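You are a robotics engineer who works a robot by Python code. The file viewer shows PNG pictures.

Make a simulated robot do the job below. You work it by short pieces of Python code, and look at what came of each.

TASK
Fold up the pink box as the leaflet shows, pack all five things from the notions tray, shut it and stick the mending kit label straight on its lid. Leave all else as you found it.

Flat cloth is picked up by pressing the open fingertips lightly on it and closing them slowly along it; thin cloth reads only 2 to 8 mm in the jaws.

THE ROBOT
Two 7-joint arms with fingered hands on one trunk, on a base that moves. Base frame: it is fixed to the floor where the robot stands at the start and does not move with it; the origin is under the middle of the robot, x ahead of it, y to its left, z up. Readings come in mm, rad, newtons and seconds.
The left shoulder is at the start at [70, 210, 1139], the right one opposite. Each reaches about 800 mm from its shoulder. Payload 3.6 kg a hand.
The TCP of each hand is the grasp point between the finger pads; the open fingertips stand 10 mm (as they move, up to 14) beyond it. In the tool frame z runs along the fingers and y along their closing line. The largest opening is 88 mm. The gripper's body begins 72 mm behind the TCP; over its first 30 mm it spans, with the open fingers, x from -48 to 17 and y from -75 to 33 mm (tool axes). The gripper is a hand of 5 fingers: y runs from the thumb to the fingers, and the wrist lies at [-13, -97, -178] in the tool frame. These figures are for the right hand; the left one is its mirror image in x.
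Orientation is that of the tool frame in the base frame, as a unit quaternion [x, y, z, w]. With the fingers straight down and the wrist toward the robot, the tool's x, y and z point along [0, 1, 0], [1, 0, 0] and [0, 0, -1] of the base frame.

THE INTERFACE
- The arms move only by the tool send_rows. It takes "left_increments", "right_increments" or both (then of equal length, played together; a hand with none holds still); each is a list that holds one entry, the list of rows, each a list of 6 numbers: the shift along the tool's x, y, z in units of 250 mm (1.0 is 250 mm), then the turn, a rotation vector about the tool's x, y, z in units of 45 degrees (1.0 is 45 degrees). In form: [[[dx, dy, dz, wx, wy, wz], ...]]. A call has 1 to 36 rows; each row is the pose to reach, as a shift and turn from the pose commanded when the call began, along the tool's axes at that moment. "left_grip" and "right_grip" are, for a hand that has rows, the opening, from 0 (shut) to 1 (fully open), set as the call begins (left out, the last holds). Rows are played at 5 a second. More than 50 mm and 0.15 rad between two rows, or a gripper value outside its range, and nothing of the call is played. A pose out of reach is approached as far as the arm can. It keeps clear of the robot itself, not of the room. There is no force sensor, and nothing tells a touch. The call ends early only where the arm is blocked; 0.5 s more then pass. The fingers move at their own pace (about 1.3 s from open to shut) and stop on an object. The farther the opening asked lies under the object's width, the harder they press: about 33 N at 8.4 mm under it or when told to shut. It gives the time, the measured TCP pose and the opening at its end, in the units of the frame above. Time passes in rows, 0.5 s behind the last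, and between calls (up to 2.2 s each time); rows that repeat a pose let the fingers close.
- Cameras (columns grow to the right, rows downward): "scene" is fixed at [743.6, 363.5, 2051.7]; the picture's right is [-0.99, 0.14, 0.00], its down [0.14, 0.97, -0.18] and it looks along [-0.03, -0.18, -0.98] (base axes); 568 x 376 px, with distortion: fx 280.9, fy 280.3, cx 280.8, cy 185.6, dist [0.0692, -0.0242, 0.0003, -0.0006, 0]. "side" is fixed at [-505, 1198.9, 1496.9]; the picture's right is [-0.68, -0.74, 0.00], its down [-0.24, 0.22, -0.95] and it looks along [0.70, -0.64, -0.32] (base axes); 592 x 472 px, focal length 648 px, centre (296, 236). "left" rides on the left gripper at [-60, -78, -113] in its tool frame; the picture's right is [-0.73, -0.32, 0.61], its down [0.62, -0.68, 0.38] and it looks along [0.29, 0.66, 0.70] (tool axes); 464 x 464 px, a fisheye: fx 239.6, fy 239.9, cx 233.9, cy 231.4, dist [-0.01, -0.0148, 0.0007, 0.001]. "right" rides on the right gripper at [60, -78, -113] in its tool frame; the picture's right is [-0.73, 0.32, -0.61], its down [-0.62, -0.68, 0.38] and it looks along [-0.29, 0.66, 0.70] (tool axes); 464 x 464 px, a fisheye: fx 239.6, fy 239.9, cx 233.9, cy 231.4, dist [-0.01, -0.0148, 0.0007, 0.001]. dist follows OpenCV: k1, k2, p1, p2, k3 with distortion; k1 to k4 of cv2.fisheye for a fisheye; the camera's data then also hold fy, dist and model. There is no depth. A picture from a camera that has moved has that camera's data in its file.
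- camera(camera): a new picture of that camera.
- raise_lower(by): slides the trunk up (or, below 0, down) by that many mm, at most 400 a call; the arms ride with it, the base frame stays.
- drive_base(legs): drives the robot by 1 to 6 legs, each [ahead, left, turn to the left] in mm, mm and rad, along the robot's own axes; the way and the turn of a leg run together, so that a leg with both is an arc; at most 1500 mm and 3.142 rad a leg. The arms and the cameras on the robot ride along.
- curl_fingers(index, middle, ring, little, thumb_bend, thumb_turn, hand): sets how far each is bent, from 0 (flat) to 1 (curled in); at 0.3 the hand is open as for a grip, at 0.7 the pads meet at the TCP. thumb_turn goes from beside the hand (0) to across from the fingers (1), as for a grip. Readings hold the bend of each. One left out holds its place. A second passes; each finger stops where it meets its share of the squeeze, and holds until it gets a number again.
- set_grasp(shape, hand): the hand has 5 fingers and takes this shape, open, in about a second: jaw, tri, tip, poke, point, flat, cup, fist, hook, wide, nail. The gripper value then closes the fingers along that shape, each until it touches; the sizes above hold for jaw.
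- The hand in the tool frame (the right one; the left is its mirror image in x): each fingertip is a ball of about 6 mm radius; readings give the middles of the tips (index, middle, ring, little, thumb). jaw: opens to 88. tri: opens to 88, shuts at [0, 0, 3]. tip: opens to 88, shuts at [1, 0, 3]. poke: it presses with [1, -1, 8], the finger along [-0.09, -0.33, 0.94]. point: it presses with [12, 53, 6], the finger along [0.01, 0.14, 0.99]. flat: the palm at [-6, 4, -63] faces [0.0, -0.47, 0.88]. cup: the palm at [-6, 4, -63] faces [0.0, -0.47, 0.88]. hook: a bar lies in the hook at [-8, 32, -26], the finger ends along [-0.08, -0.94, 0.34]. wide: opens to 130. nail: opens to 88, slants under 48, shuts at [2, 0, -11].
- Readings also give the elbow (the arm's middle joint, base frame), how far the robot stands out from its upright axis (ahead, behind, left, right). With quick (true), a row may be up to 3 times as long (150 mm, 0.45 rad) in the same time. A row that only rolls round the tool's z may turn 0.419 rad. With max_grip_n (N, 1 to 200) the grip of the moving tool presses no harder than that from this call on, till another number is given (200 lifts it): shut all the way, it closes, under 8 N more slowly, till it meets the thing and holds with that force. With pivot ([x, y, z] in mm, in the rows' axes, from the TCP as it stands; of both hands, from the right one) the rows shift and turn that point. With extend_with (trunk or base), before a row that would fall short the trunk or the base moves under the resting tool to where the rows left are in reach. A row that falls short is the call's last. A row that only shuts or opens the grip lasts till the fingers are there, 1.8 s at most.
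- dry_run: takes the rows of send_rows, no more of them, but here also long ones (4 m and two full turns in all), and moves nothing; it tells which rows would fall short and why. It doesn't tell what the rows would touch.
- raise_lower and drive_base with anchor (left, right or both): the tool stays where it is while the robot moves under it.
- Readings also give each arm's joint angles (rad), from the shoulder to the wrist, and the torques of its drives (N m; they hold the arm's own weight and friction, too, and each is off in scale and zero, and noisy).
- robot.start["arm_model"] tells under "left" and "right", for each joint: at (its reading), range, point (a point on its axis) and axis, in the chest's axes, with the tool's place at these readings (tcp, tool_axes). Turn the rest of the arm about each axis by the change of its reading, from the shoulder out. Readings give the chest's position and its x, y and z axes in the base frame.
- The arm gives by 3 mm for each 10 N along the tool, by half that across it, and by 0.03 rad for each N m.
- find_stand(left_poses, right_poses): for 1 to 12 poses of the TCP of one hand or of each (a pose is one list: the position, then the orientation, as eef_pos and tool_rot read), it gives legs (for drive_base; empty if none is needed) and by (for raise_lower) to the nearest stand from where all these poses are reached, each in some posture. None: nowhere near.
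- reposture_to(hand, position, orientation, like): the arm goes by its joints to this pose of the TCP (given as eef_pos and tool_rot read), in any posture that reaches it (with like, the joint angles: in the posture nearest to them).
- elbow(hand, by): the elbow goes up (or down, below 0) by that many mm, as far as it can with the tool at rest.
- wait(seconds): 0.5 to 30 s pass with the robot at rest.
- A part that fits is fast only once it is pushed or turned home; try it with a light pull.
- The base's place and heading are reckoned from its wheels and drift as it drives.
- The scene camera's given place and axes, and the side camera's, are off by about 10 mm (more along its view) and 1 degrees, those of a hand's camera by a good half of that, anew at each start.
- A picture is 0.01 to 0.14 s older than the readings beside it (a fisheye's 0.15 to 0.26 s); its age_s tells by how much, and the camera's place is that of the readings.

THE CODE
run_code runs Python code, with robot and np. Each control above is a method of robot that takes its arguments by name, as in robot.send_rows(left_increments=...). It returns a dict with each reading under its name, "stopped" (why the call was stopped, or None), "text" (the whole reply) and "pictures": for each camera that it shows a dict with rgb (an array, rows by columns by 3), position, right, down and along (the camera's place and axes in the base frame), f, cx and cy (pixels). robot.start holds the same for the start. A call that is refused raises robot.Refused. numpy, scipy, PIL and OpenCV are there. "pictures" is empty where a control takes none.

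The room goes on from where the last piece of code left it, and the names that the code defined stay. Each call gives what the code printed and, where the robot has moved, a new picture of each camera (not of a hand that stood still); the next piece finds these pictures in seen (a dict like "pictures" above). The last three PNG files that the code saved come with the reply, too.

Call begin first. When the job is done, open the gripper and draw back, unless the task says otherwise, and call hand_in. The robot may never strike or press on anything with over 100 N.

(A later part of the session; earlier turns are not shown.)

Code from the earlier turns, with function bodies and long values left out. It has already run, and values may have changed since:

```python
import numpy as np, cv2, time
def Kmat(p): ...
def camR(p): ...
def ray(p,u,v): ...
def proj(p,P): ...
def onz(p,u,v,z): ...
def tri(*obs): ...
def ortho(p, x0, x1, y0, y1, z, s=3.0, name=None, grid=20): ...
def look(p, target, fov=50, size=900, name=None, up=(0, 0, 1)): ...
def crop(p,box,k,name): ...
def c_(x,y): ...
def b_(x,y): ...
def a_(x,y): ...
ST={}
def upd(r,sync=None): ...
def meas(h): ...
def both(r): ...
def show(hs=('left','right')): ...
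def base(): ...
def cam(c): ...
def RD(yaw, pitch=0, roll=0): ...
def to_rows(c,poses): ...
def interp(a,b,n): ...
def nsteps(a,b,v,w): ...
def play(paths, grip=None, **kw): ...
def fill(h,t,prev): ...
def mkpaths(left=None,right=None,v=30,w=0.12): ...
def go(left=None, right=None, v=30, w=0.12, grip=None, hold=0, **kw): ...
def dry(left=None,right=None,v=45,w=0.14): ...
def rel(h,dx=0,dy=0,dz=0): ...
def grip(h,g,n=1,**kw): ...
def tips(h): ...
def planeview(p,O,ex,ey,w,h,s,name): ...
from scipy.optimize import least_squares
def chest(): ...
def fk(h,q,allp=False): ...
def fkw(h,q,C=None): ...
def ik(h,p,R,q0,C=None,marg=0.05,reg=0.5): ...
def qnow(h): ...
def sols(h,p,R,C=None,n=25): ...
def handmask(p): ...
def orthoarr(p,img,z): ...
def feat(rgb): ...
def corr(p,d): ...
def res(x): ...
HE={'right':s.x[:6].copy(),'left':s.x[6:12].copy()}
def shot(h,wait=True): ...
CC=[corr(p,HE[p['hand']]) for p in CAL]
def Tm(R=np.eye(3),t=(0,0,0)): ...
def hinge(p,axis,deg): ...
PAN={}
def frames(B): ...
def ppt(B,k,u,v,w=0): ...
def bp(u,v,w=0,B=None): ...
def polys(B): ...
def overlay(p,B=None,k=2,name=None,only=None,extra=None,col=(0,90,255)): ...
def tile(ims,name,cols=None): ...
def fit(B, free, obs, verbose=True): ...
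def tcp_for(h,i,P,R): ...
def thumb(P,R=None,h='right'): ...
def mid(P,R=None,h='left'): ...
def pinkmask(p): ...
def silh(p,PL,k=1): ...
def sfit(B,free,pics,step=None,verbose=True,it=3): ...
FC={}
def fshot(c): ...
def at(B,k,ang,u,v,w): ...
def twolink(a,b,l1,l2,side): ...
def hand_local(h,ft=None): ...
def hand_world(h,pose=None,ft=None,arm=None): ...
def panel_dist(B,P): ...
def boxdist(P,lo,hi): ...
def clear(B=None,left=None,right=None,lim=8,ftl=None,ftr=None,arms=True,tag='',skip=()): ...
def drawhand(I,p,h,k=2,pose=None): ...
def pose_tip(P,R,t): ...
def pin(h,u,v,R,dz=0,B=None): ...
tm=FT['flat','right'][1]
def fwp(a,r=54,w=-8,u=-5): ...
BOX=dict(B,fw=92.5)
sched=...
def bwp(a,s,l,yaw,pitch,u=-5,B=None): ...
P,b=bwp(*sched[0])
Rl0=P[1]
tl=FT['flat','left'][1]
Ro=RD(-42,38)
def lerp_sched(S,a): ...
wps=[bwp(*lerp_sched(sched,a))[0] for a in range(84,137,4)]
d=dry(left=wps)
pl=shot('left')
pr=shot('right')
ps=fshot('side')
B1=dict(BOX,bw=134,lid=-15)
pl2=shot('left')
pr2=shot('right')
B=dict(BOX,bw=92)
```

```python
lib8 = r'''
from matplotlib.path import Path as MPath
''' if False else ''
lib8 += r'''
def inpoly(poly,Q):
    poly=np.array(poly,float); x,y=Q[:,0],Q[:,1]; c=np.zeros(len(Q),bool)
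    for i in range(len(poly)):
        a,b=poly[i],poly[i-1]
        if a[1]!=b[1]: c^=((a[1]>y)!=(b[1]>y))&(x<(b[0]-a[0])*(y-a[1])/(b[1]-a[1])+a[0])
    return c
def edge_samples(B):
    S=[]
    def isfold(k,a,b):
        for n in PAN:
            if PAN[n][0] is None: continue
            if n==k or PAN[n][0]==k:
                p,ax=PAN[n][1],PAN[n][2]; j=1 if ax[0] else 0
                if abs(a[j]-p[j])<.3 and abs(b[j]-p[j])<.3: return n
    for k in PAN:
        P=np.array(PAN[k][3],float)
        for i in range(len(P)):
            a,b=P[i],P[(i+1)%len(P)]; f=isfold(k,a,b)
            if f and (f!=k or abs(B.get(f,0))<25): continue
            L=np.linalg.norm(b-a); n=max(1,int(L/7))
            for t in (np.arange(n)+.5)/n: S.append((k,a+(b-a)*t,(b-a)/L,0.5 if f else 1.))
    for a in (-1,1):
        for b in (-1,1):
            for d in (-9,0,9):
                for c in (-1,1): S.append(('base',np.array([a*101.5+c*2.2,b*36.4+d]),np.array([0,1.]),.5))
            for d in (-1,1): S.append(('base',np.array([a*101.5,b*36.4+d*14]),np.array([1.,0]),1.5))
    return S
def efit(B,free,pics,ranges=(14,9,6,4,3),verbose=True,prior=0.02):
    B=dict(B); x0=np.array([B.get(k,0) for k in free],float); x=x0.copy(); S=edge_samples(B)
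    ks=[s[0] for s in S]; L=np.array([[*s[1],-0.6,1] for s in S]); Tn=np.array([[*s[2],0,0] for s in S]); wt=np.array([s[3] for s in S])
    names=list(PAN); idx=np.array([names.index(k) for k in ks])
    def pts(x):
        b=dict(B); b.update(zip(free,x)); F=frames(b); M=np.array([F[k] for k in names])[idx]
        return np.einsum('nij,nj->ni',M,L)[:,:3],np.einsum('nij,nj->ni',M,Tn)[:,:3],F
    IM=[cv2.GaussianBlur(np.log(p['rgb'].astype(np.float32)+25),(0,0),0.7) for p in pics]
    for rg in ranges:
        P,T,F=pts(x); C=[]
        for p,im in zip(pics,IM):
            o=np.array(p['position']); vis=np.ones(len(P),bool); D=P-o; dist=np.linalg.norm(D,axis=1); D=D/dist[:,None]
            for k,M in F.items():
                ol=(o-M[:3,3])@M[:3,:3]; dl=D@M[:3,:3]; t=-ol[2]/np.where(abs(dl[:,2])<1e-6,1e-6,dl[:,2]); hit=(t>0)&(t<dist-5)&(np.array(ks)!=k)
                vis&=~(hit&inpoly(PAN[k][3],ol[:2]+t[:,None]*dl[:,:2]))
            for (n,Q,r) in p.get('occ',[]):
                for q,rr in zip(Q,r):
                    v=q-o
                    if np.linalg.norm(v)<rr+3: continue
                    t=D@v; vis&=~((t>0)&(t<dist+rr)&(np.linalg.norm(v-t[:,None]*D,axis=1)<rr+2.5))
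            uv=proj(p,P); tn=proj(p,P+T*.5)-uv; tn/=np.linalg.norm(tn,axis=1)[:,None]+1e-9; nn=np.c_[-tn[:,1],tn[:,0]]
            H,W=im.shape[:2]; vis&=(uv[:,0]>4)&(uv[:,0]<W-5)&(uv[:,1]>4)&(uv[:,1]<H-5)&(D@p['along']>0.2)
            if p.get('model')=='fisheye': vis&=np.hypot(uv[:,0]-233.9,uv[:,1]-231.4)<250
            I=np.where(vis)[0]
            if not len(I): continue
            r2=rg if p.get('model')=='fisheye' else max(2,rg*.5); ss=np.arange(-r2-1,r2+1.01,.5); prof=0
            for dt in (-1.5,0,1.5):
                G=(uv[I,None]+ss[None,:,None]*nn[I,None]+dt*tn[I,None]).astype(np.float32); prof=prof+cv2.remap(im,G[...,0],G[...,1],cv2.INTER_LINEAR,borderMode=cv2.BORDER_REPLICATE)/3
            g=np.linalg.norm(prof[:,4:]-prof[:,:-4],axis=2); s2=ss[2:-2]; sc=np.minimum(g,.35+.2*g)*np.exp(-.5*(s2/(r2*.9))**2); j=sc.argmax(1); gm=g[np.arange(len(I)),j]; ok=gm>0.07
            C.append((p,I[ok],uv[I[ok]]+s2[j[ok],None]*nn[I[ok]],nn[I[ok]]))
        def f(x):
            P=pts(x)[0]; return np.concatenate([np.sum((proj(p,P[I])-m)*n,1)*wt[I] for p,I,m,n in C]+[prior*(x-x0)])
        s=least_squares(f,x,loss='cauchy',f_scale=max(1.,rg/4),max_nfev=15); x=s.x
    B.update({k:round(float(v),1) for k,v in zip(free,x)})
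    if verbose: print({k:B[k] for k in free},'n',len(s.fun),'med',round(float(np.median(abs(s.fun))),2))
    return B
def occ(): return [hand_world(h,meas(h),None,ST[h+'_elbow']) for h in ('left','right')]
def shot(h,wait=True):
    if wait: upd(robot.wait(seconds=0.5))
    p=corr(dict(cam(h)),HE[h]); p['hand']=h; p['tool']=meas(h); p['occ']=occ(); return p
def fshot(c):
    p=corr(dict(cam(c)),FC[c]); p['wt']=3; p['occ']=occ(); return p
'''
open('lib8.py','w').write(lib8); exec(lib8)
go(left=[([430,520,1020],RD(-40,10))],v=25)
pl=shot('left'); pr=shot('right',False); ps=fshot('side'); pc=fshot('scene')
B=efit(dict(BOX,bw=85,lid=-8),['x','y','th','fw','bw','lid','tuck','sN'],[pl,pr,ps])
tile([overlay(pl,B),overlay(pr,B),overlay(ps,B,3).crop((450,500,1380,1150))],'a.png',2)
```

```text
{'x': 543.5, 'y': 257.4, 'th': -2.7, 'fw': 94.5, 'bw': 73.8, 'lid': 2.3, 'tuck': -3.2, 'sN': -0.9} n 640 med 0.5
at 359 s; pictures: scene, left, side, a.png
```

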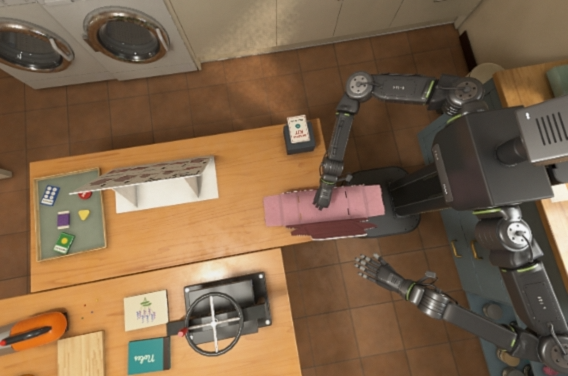

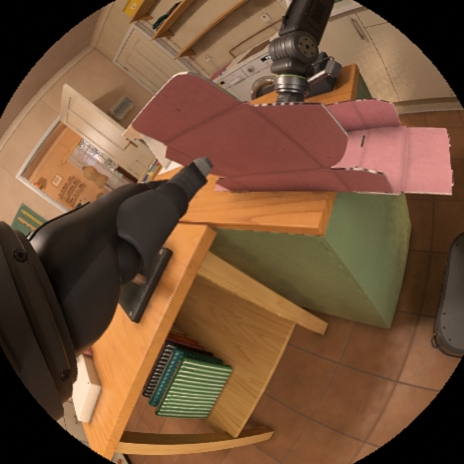

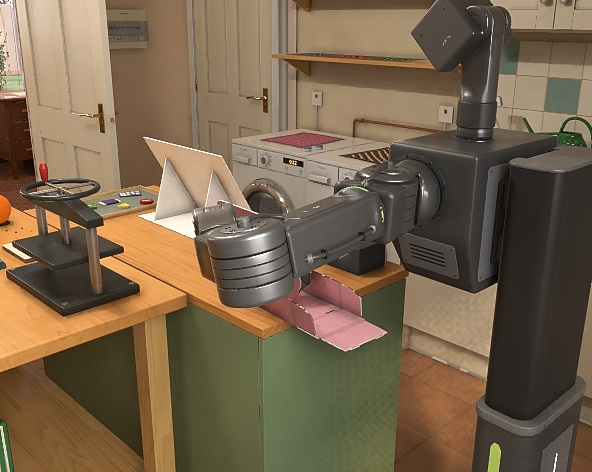

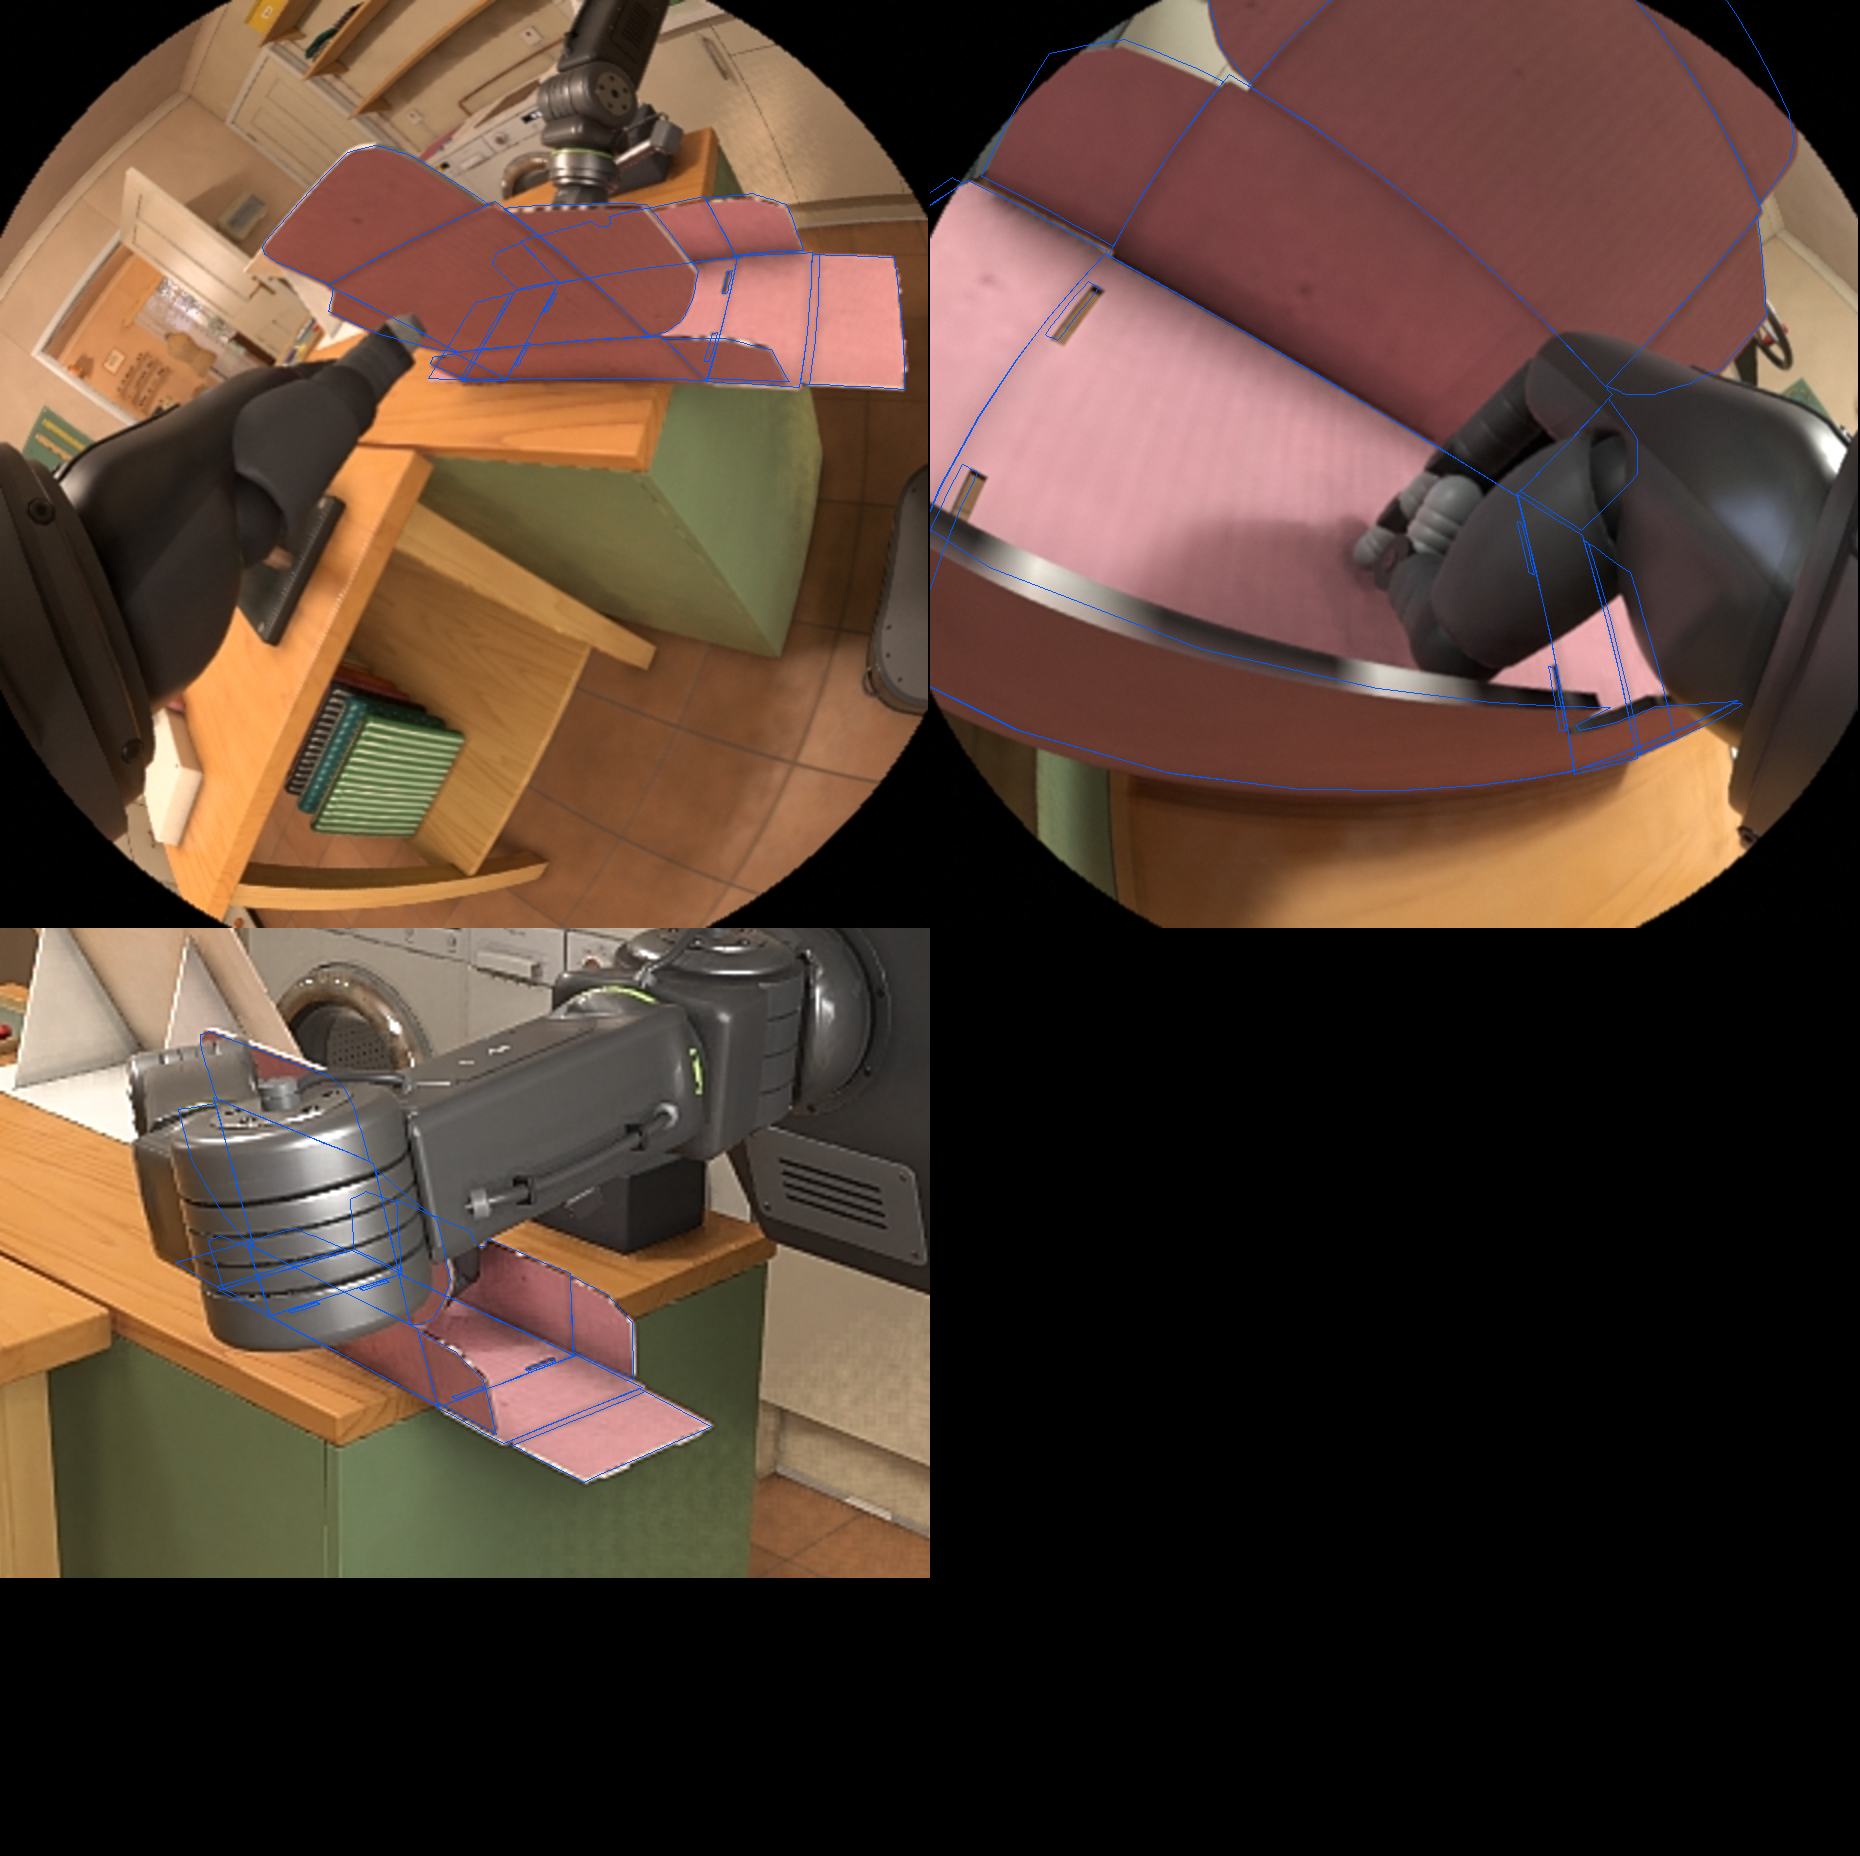

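```python
BOX=dict(B,lid=0,tuck=0,sN=0,bw=75)
go(right=[rel('right',0,0,25)],v=8); go(right=[rel('right',0,-5,70),([520,90,1010],RD(85,0))],v=20)
upd(robot.set_grasp(shape='flat',hand='right')); upd(robot.wait(seconds=0.5))
pr=shot('right'); pl=shot('left',False)
BOX=efit(BOX,['x','y','th','fw','bw','lid'],[pl,pr])
Rs=RD(87,-10); fence=pose_tip(bp(-10,-68-9.5,8),Rs,tm)
clear(dict(BOX,bw=140),right=fence,left=bwp(140,52,0,-80,-3,u=-10)[0],lim=12)
go(right=[(fence[0]+[0,-12,70],Rs),(fence[0]+[0,-10,0],Rs)],v=18); go(right=[fence],v=4); show(['right'])
pr=shot('right'); overlay(pr,BOX,name='a.png');
```

```text
{'x': 544.1, 'y': 257.5, 'th': -2.1, 'fw': 93.8, 'bw': 77.7, 'lid': -2.6} n 612 med 0.49
 hands 103 (mdT/mdT) L-bw:mdT=-1,ixT=5,rgT=11 | R-base:mdT=6 | R-fw:mdT=1,rgT=9,ixT=10 | R-table:mdT=5,rgT=9,ixT=11
right pos [516.7  90.  870.5] err [-0.9 -1.  -0. ] rot err deg [-0.1  0.1  0. ] w 80.6 q [1.37, 0.82, -1.84, 1.75, 1.67, -0.81, -0.7] elb [358.0, -185.2, 1174.5]
at 370 s; pictures: scene, right, side, a.png
```

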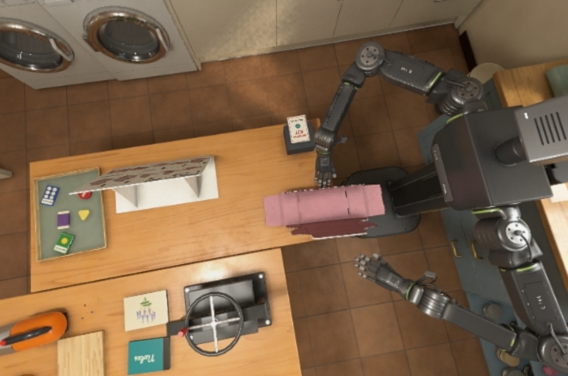

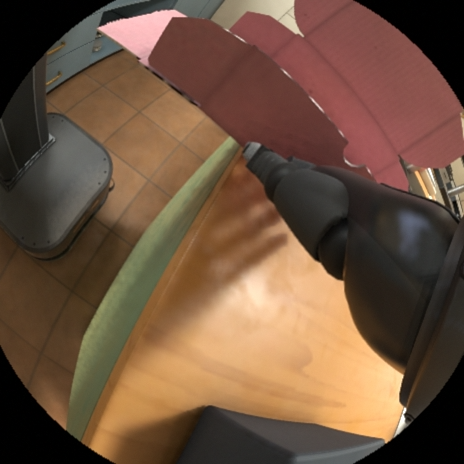

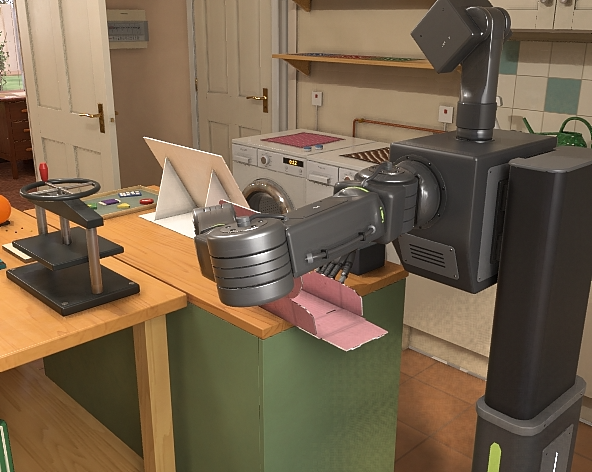

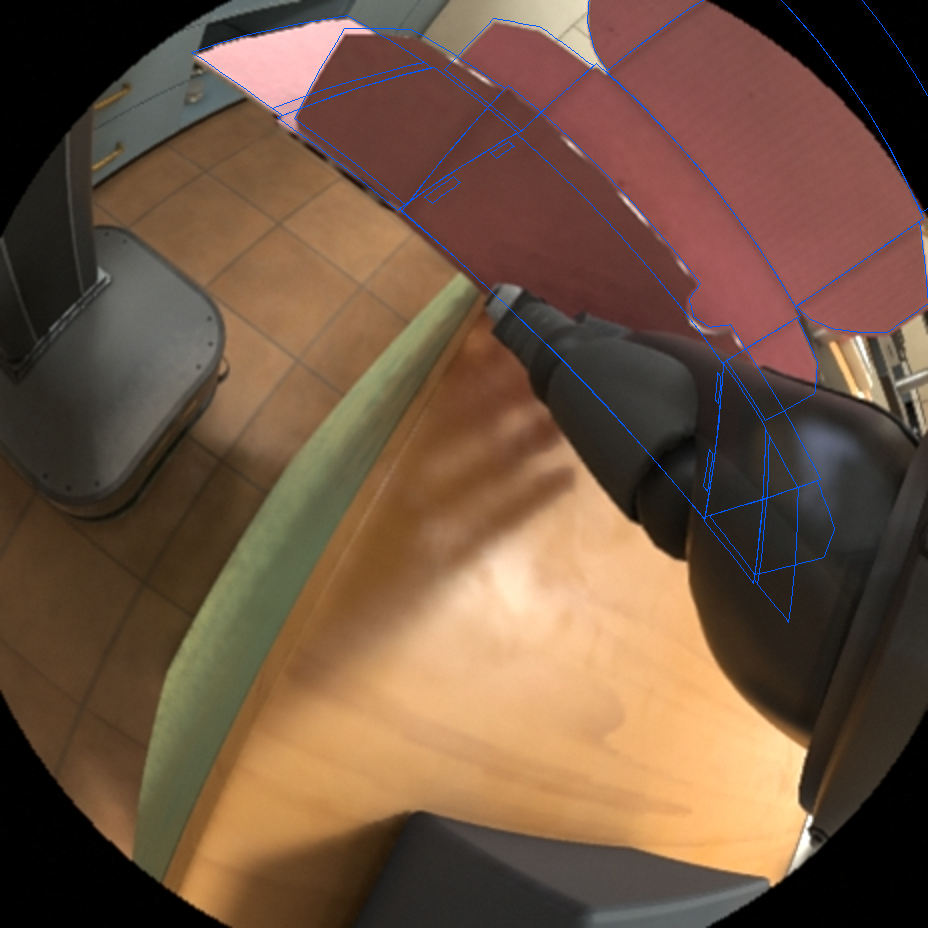

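```python
def bq(a,w=-8):
    pitch=np.interp(a,[70,100,120,140],[15,6,0,-6])
    return pose_tip(at(BOX,'bw',a,-10,68+53,w),RD(-85,pitch),tl)
go(left=[(bq(72,-45)[0]+[0,20,20],bq(72)[1]),bq(72,-12)],v=20)
go(left=[bq(a) for a in range(75,116,5)],v=7); show()
pl=shot('left'); pr=shot('right',False); ps=fshot('side')
B1=efit(dict(BOX,bw=112,lid=0),['x','y','th','bw','lid','rx'],[pl,pr,ps])
tile([overlay(pl,B1),overlay(pr,B1)],'a.png',2)
```

```text
left pos [519.9 399.  894.6] err [ 0.5  1.3 -1.4] rot err deg [0.  0.1 0.4] w 0.0 q [1.62, 0.91, -2.16, 1.76, -0.92, 0.57, 1.99] elb [338.6, 667.4, 1221.7]
right pos [516.4  90.1 870.6] err [-1.2 -0.9  0.1] rot err deg [0.  0.1 0. ] w 80.6 q [1.38, 0.82, -1.86, 1.75, 1.68, -0.79, -0.7] elb [356.4, -184.4, 1175.9]
{'x': 544.7, 'y': 252.2, 'th': -1.7, 'bw': 111.0, 'lid': 1.4, 'rx': 1.8} n 502 med 0.48
at 376 s; pictures: scene, left, side, a.png
```

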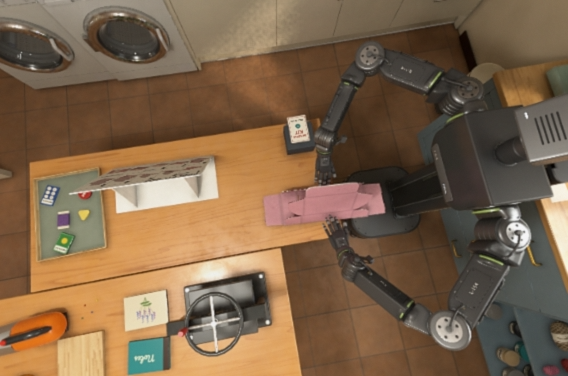

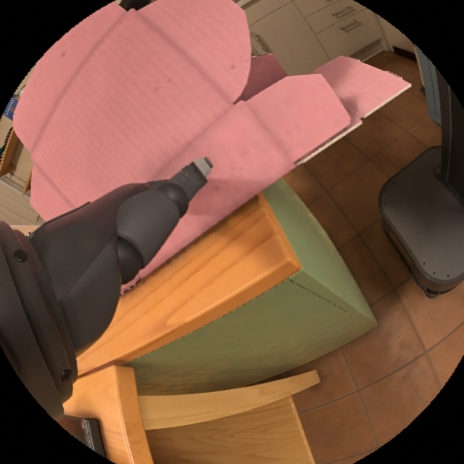

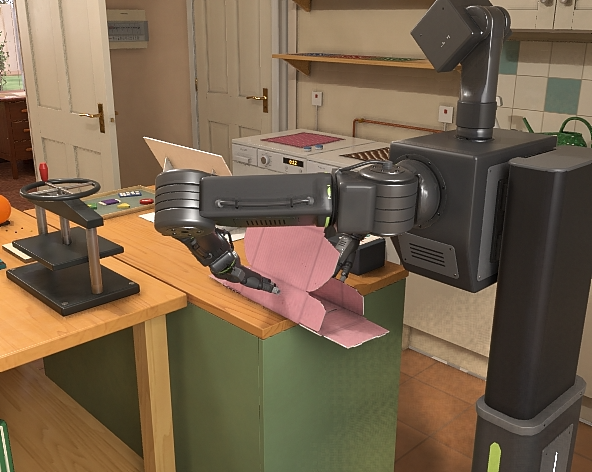

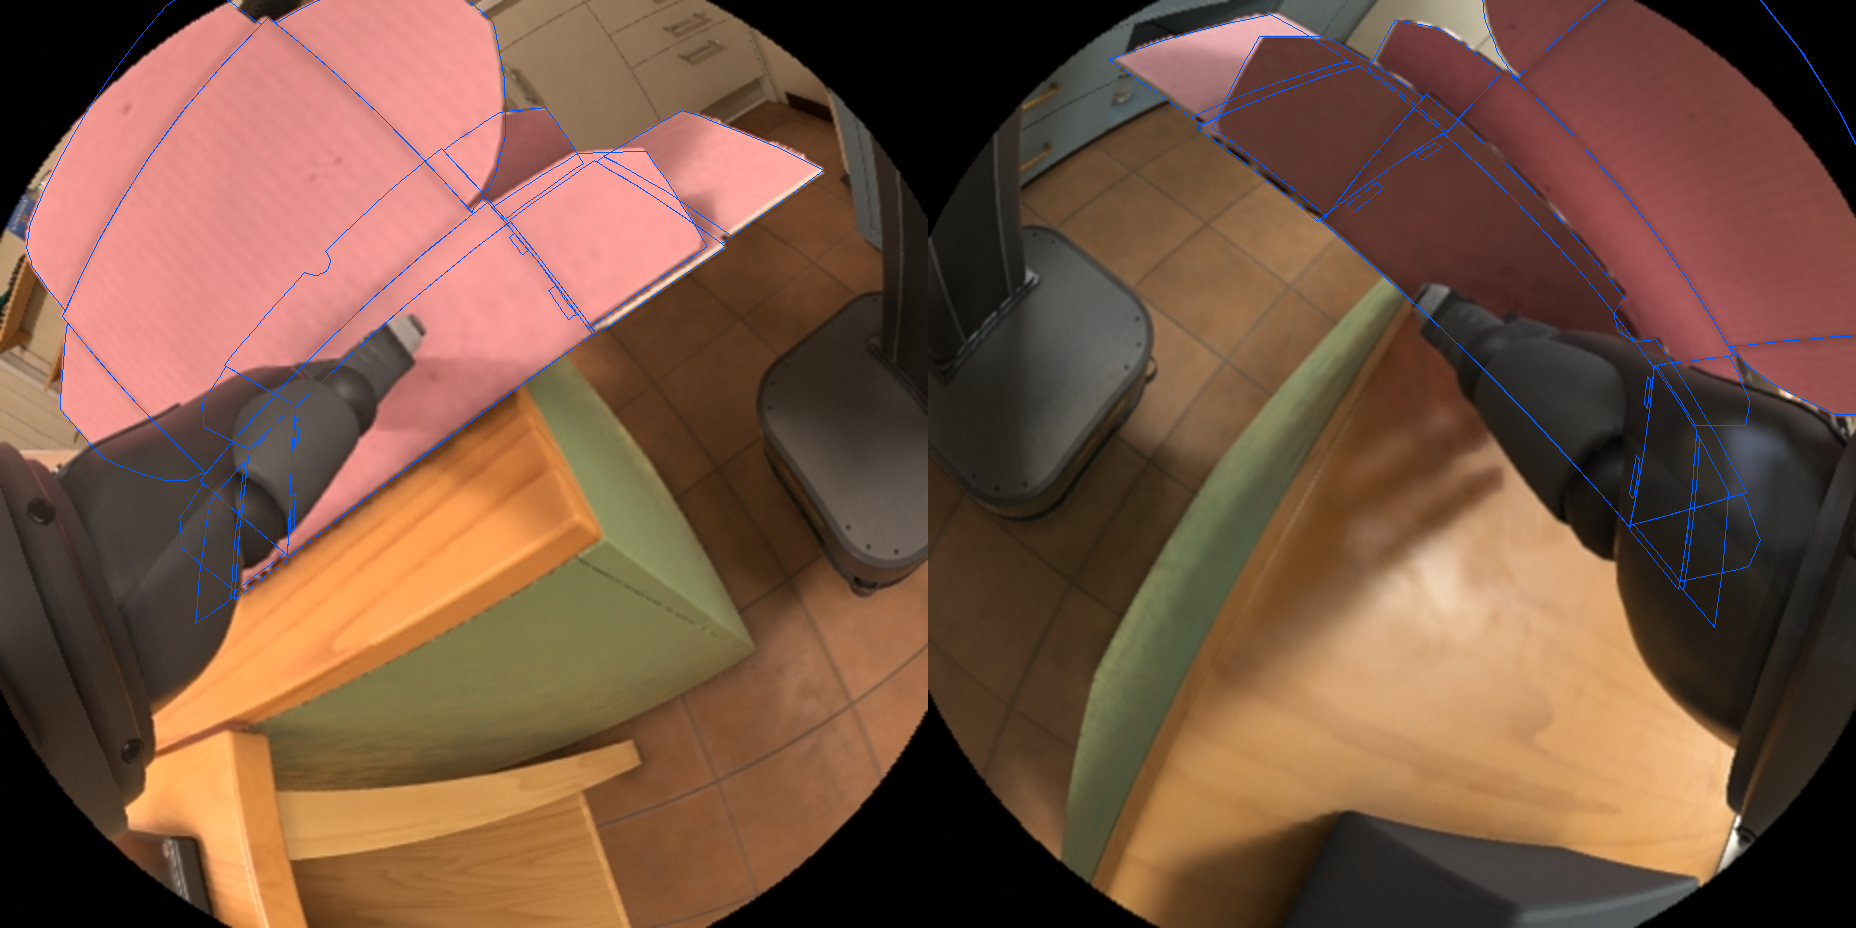

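```python
BOX.update(x=B1['x'],y=B1['y'],th=B1['th'])
go(left=[bq(a) for a in range(118,139,4)],v=6,hold=2); show()
pl=shot('left'); pr=shot('right',False); ps=fshot('side')
B1=efit(dict(BOX,bw=134,lid=0),['x','y','th','bw','lid','rx'],[pl,pr,ps])
go(left=[bq(a) for a in range(130,69,-10)],v=8)
go(left=[rel('left',-30,60,40),([430,520,1020],RD(-40,10))],v=20)
pl2=shot('left'); pr2=shot('right',False); ps=fshot('side')
B=efit(dict(B1,bw=90,lid=0,rx=0),['x','y','th','fw','bw','lid'],[pl2,pr2,ps])
tile([overlay(pl,B1),overlay(pr,B1),overlay(pl2,B),overlay(pr2,B)],'a.png',2)
```

```text
left pos [518.4 376.3 897.4] err [-0.5  1.3  0.7] rot err deg [-0.5 -0.1  0.5] w 0.0 q [1.69, 0.79, -2.21, 1.79, -1.11, 0.56, 2.27] elb [361.1, 648.0, 1240.5]
right pos [517.   88.8 870.2] err [-0.6 -2.2 -0.3] rot err deg [-0.2  0.3 -0.2] w 80.6 q [1.38, 0.82, -1.86, 1.75, 1.67, -0.8, -0.7] elb [356.4, -184.4, 1175.9]
{'x': 544.8, 'y': 255.8, 'th': -2.6, 'bw': 139.1, 'lid': -3.7, 'rx': 0.4} n 585 med 0.49
{'x': 544.2, 'y': 260.6, 'th': -1.9, 'fw': 89.2, 'bw': 98.3, 'lid': -0.5} n 593 med 0.5
at 386 s; pictures: scene, left, side, a.png
```

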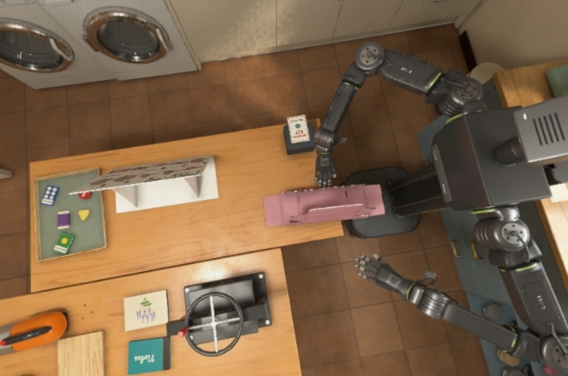

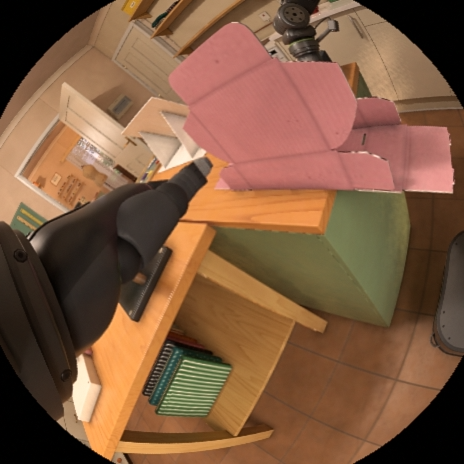

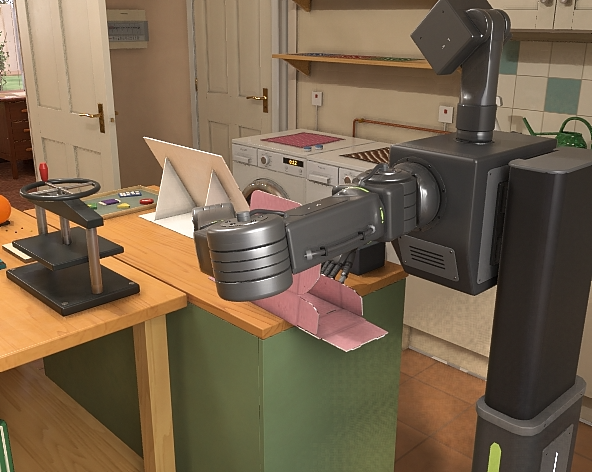

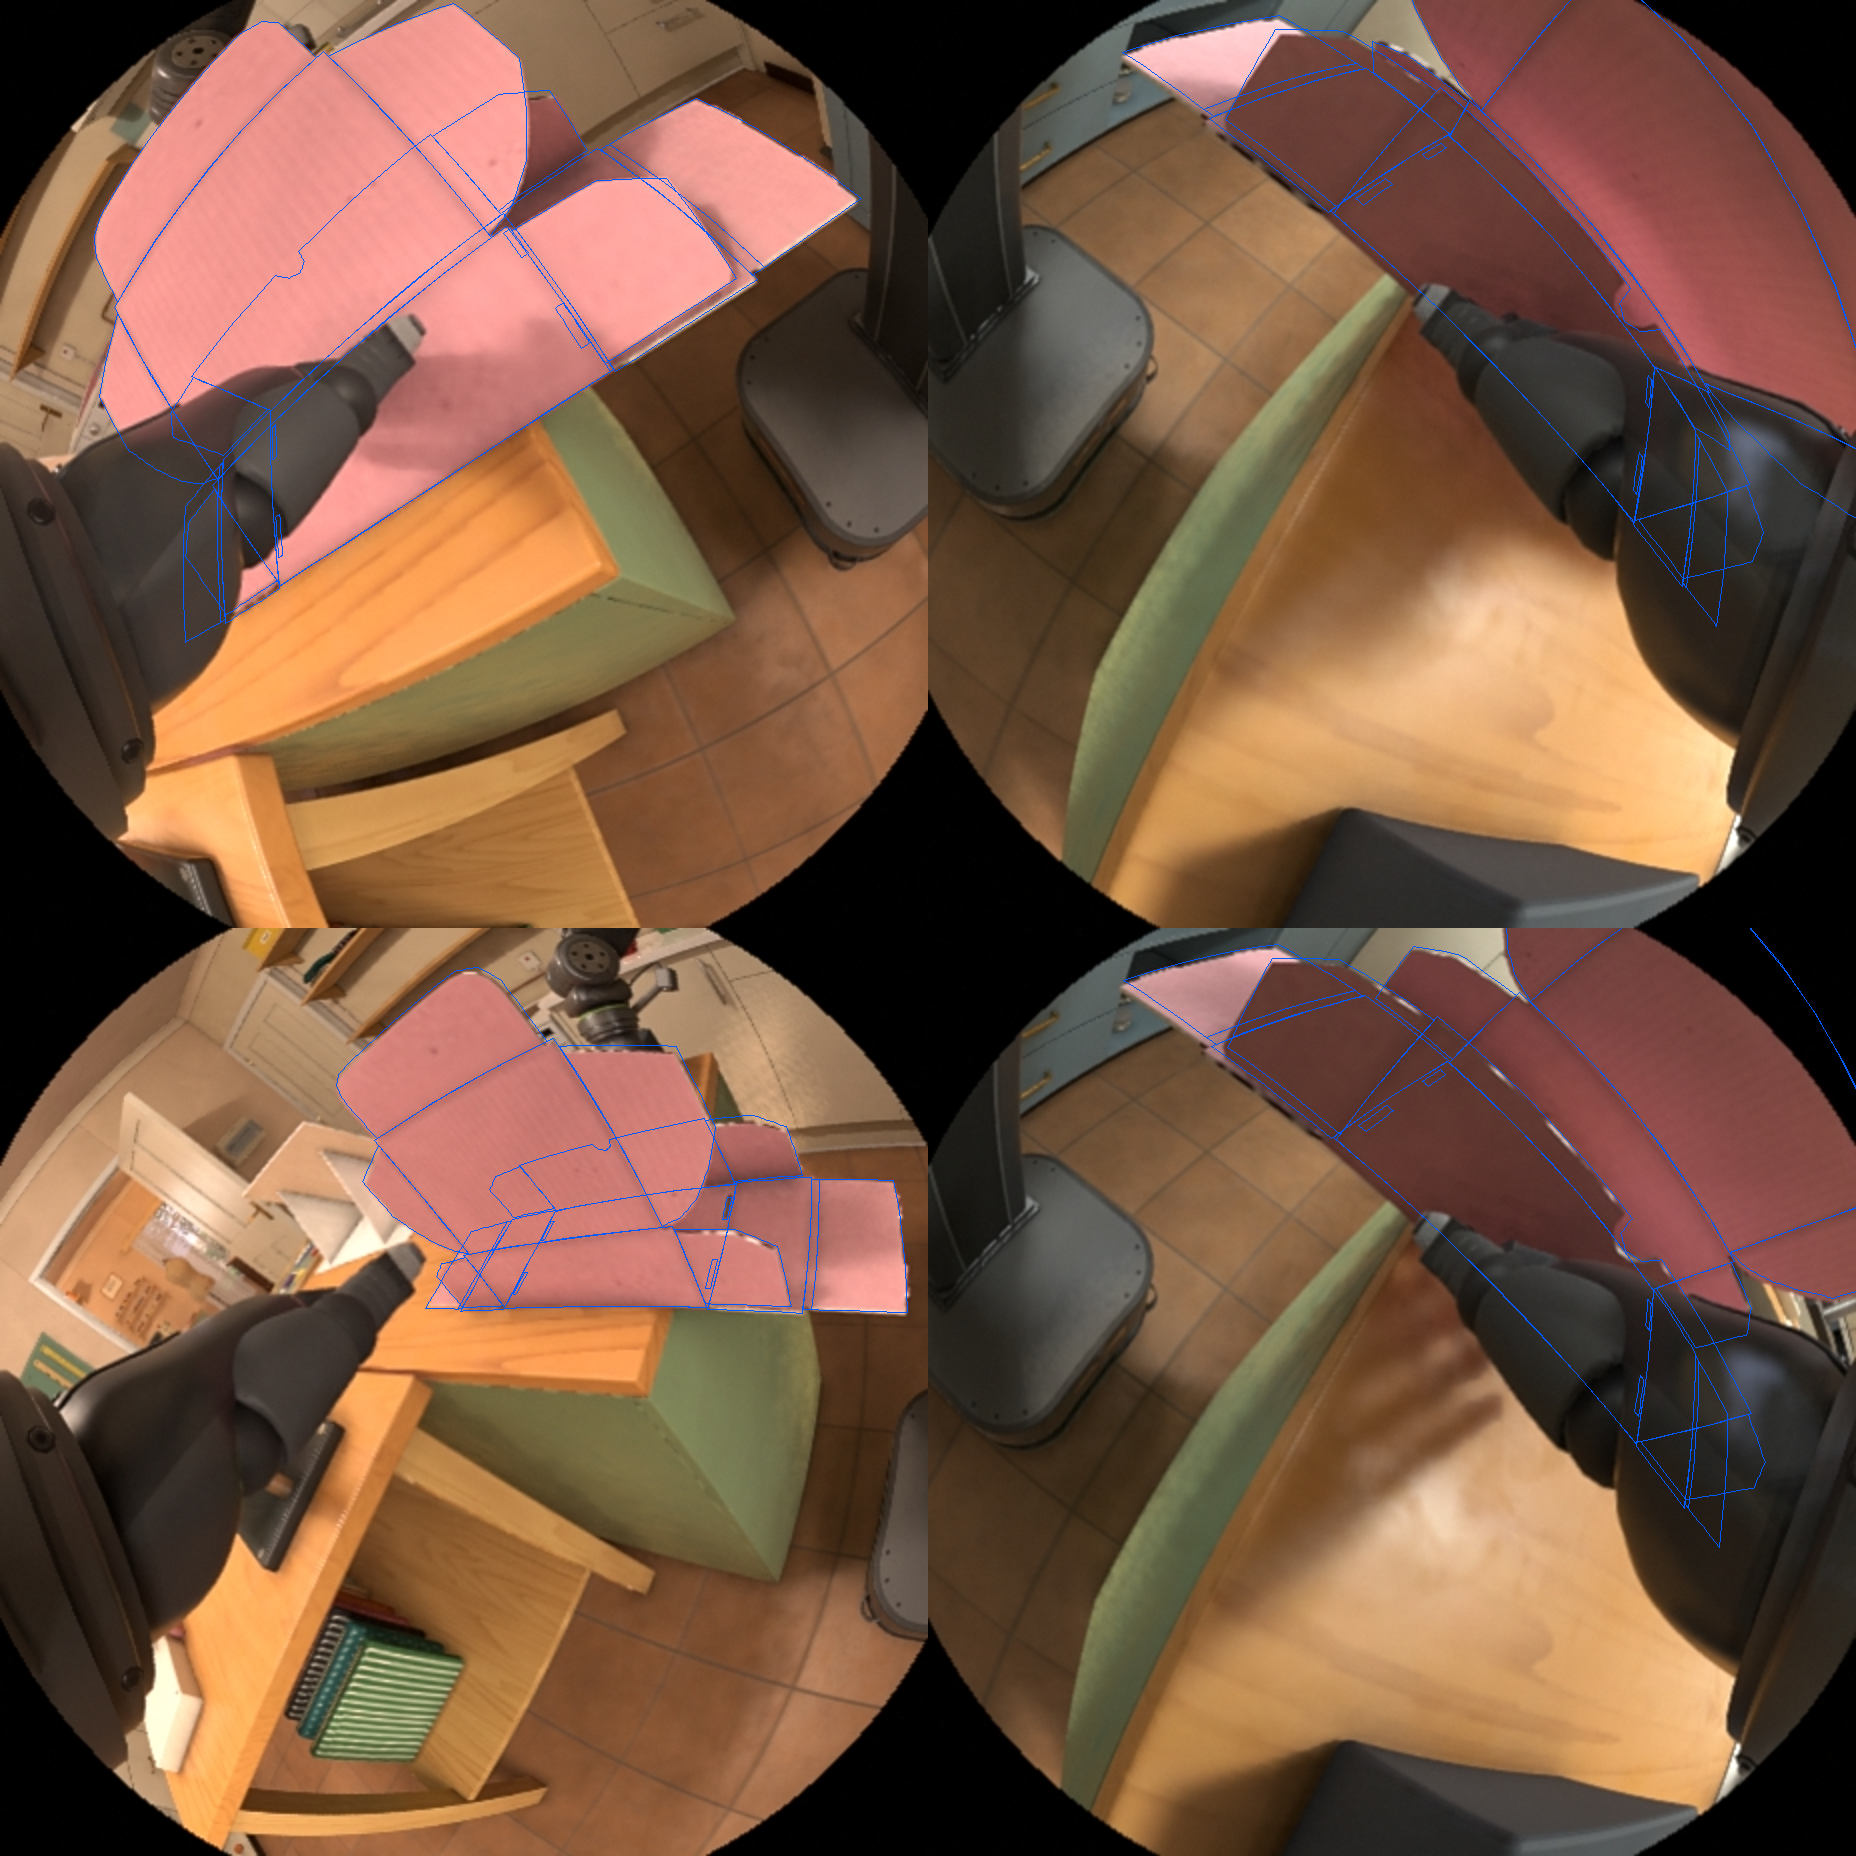

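```python
go(right=[rel('right',0,-20,30),([520,100,1010],RD(80,0))],v=15)
upd(robot.set_grasp(shape='jaw',hand='right')); grip('right',0.45,n=5)
pr=shot('right'); pl=shot('left',False); ps=fshot('side')
BOX=efit(dict(B,fw=92,bw=97),['x','y','th','fw','bw','lid'],[pl,pr,ps])
overlay(pr,BOX,name='a.png')
# dispenser corners from calibration views
print([onz(CC[0],*u,938) for u in ((116,404),(168,345),(204,343),(257,395))], onz(CC[0],175,343,861),onz(CC[0],116,404,861))
def gpose(B): return (ppt(B,'fw',22,-68-46,-0.8),RD(90+B['th'],3))
B2=dict(BOX,x=540,y=294,th=-90)
path=[]
for t in np.linspace(0,1,7):
    b=dict(BOX,x=BOX['x']+(540-BOX['x'])*t,y=BOX['y']+(294-BOX['y'])*min(1,1.5*t),th=BOX['th']+(-90-BOX['th'])*t); path.append(gpose(b))
    clear(b,left=(np.array([480,680,1100.]),RD(-20,10)),right=path[-1],tag=round(t,2),skip=('fw',),lim=15)
dry(right=[(path[0][0]+[0,0,70],path[0][1])]+path)
```

```text
{'x': 543.8, 'y': 259.4, 'th': -1.9, 'fw': 92.4, 'bw': 97.0, 'lid': 1.7} n 746 med 0.5
[array([551.1,  31.5, 938. ]), array([629.8,  40.4, 938. ]), array([661.4,  15.5, 938. ]), array([666.5, -82.3, 938. ])] [662.6  14.  861. ] [546.7   6.4 861. ]
0.0 hands 444 (thT/ix1) 
0.17 hands 437 (thT/ix1) 
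0.33 hands 429 (thT/ix1) 
0.5 hands 416 (thT/ix0) 
0.67 hands 393 (thT/cam) 
0.83 hands 357 (thT/cam) 
1.0 hands 319 (thT/cam) 
every row is in reach
right fingertips at the last pose, as now bent (base frame): [[499.0, 277.0, 907.0], [498.0, 263.0, 907.0], [499.0, 249.0, 910.0], [500.0, 237.0, 920.0], [447.0, 272.0, 904.0]]
at 392 s; pictures: scene, right, side, a.png
```

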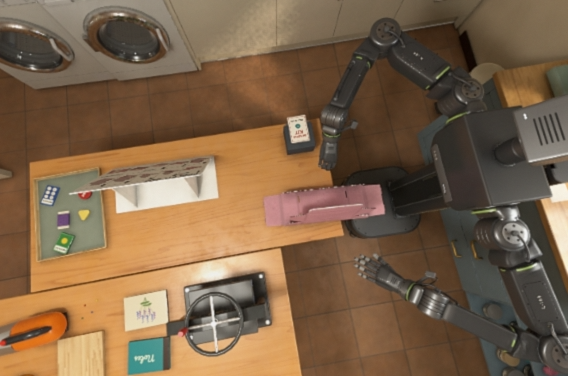

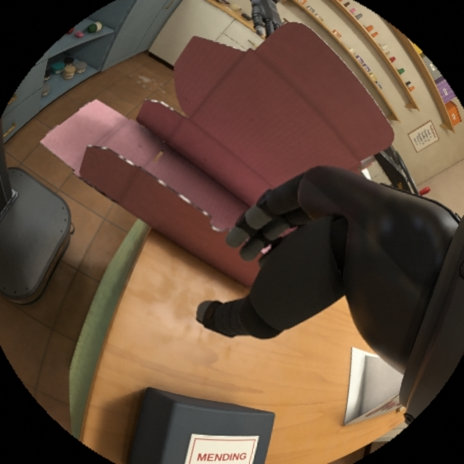

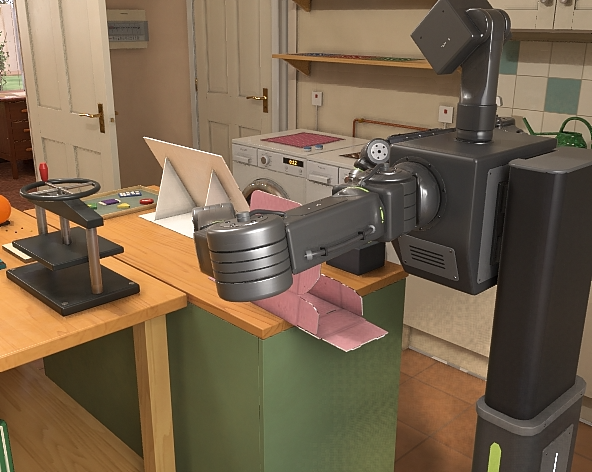

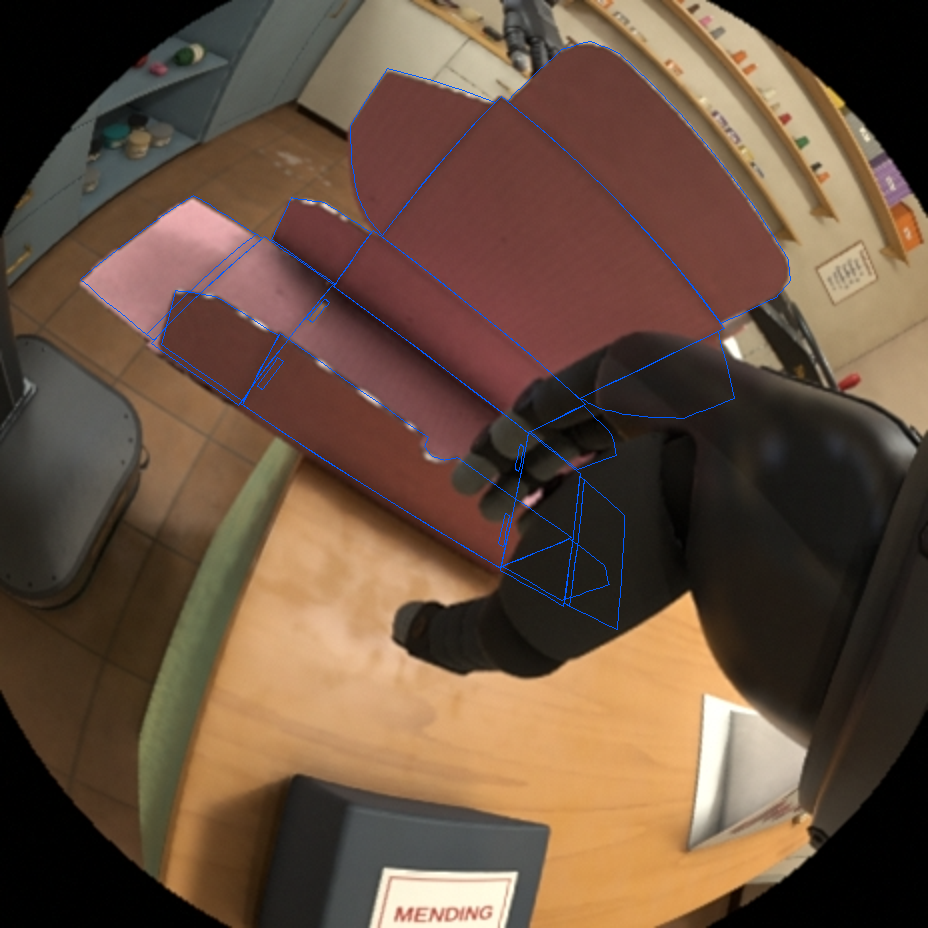

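```python
go(left=[([430,640,1080],RD(-25,10))],right=[(path[0][0]+[0,0,70],path[0][1])],v=22)
go(right=[path[0]],v=12)
grip('right',0.0,n=8,max_grip_n=12); print(ST['right_grip_width'],ST['right_fingertips'])
go(right=[(p_+[0,0,1.5],R_) for p_,R_ in path[:4]],v=10,w=0.07); show(['right'])
pr=shot('right'); pl=shot('left',False); ps=fshot('side')
b=dict(BOX,x=542,y=285,th=-46); b=efit(b,['x','y','th','fw','bw'],[pl,pr,ps])
tile([overlay(pl,b),overlay(pr,b)],'a.png',2)
```

```text
0.0 [[5.1, 5.3, 3.4], [-8.8, 3.4, 3.6], [-23.4, 2.3, 0.1], [-35.8, 0.1, -11.3], [1.0, -6.3, 0.9]]
right pos [510.6 224.3 910.1] err [ 1.5  1.3 -0.4] rot err deg [-0.  0.  0.] w 0.0 q [1.3, 0.64, -1.75, 2.05, 0.65, -0.88, 0.95] elb [385.1, -141.2, 1147.1]
{'x': 550.7, 'y': 279.4, 'th': -55.5, 'fw': 91.5, 'bw': 95.4} n 758 med 0.51
at 403 s; pictures: scene, right, left, side, a.png
```

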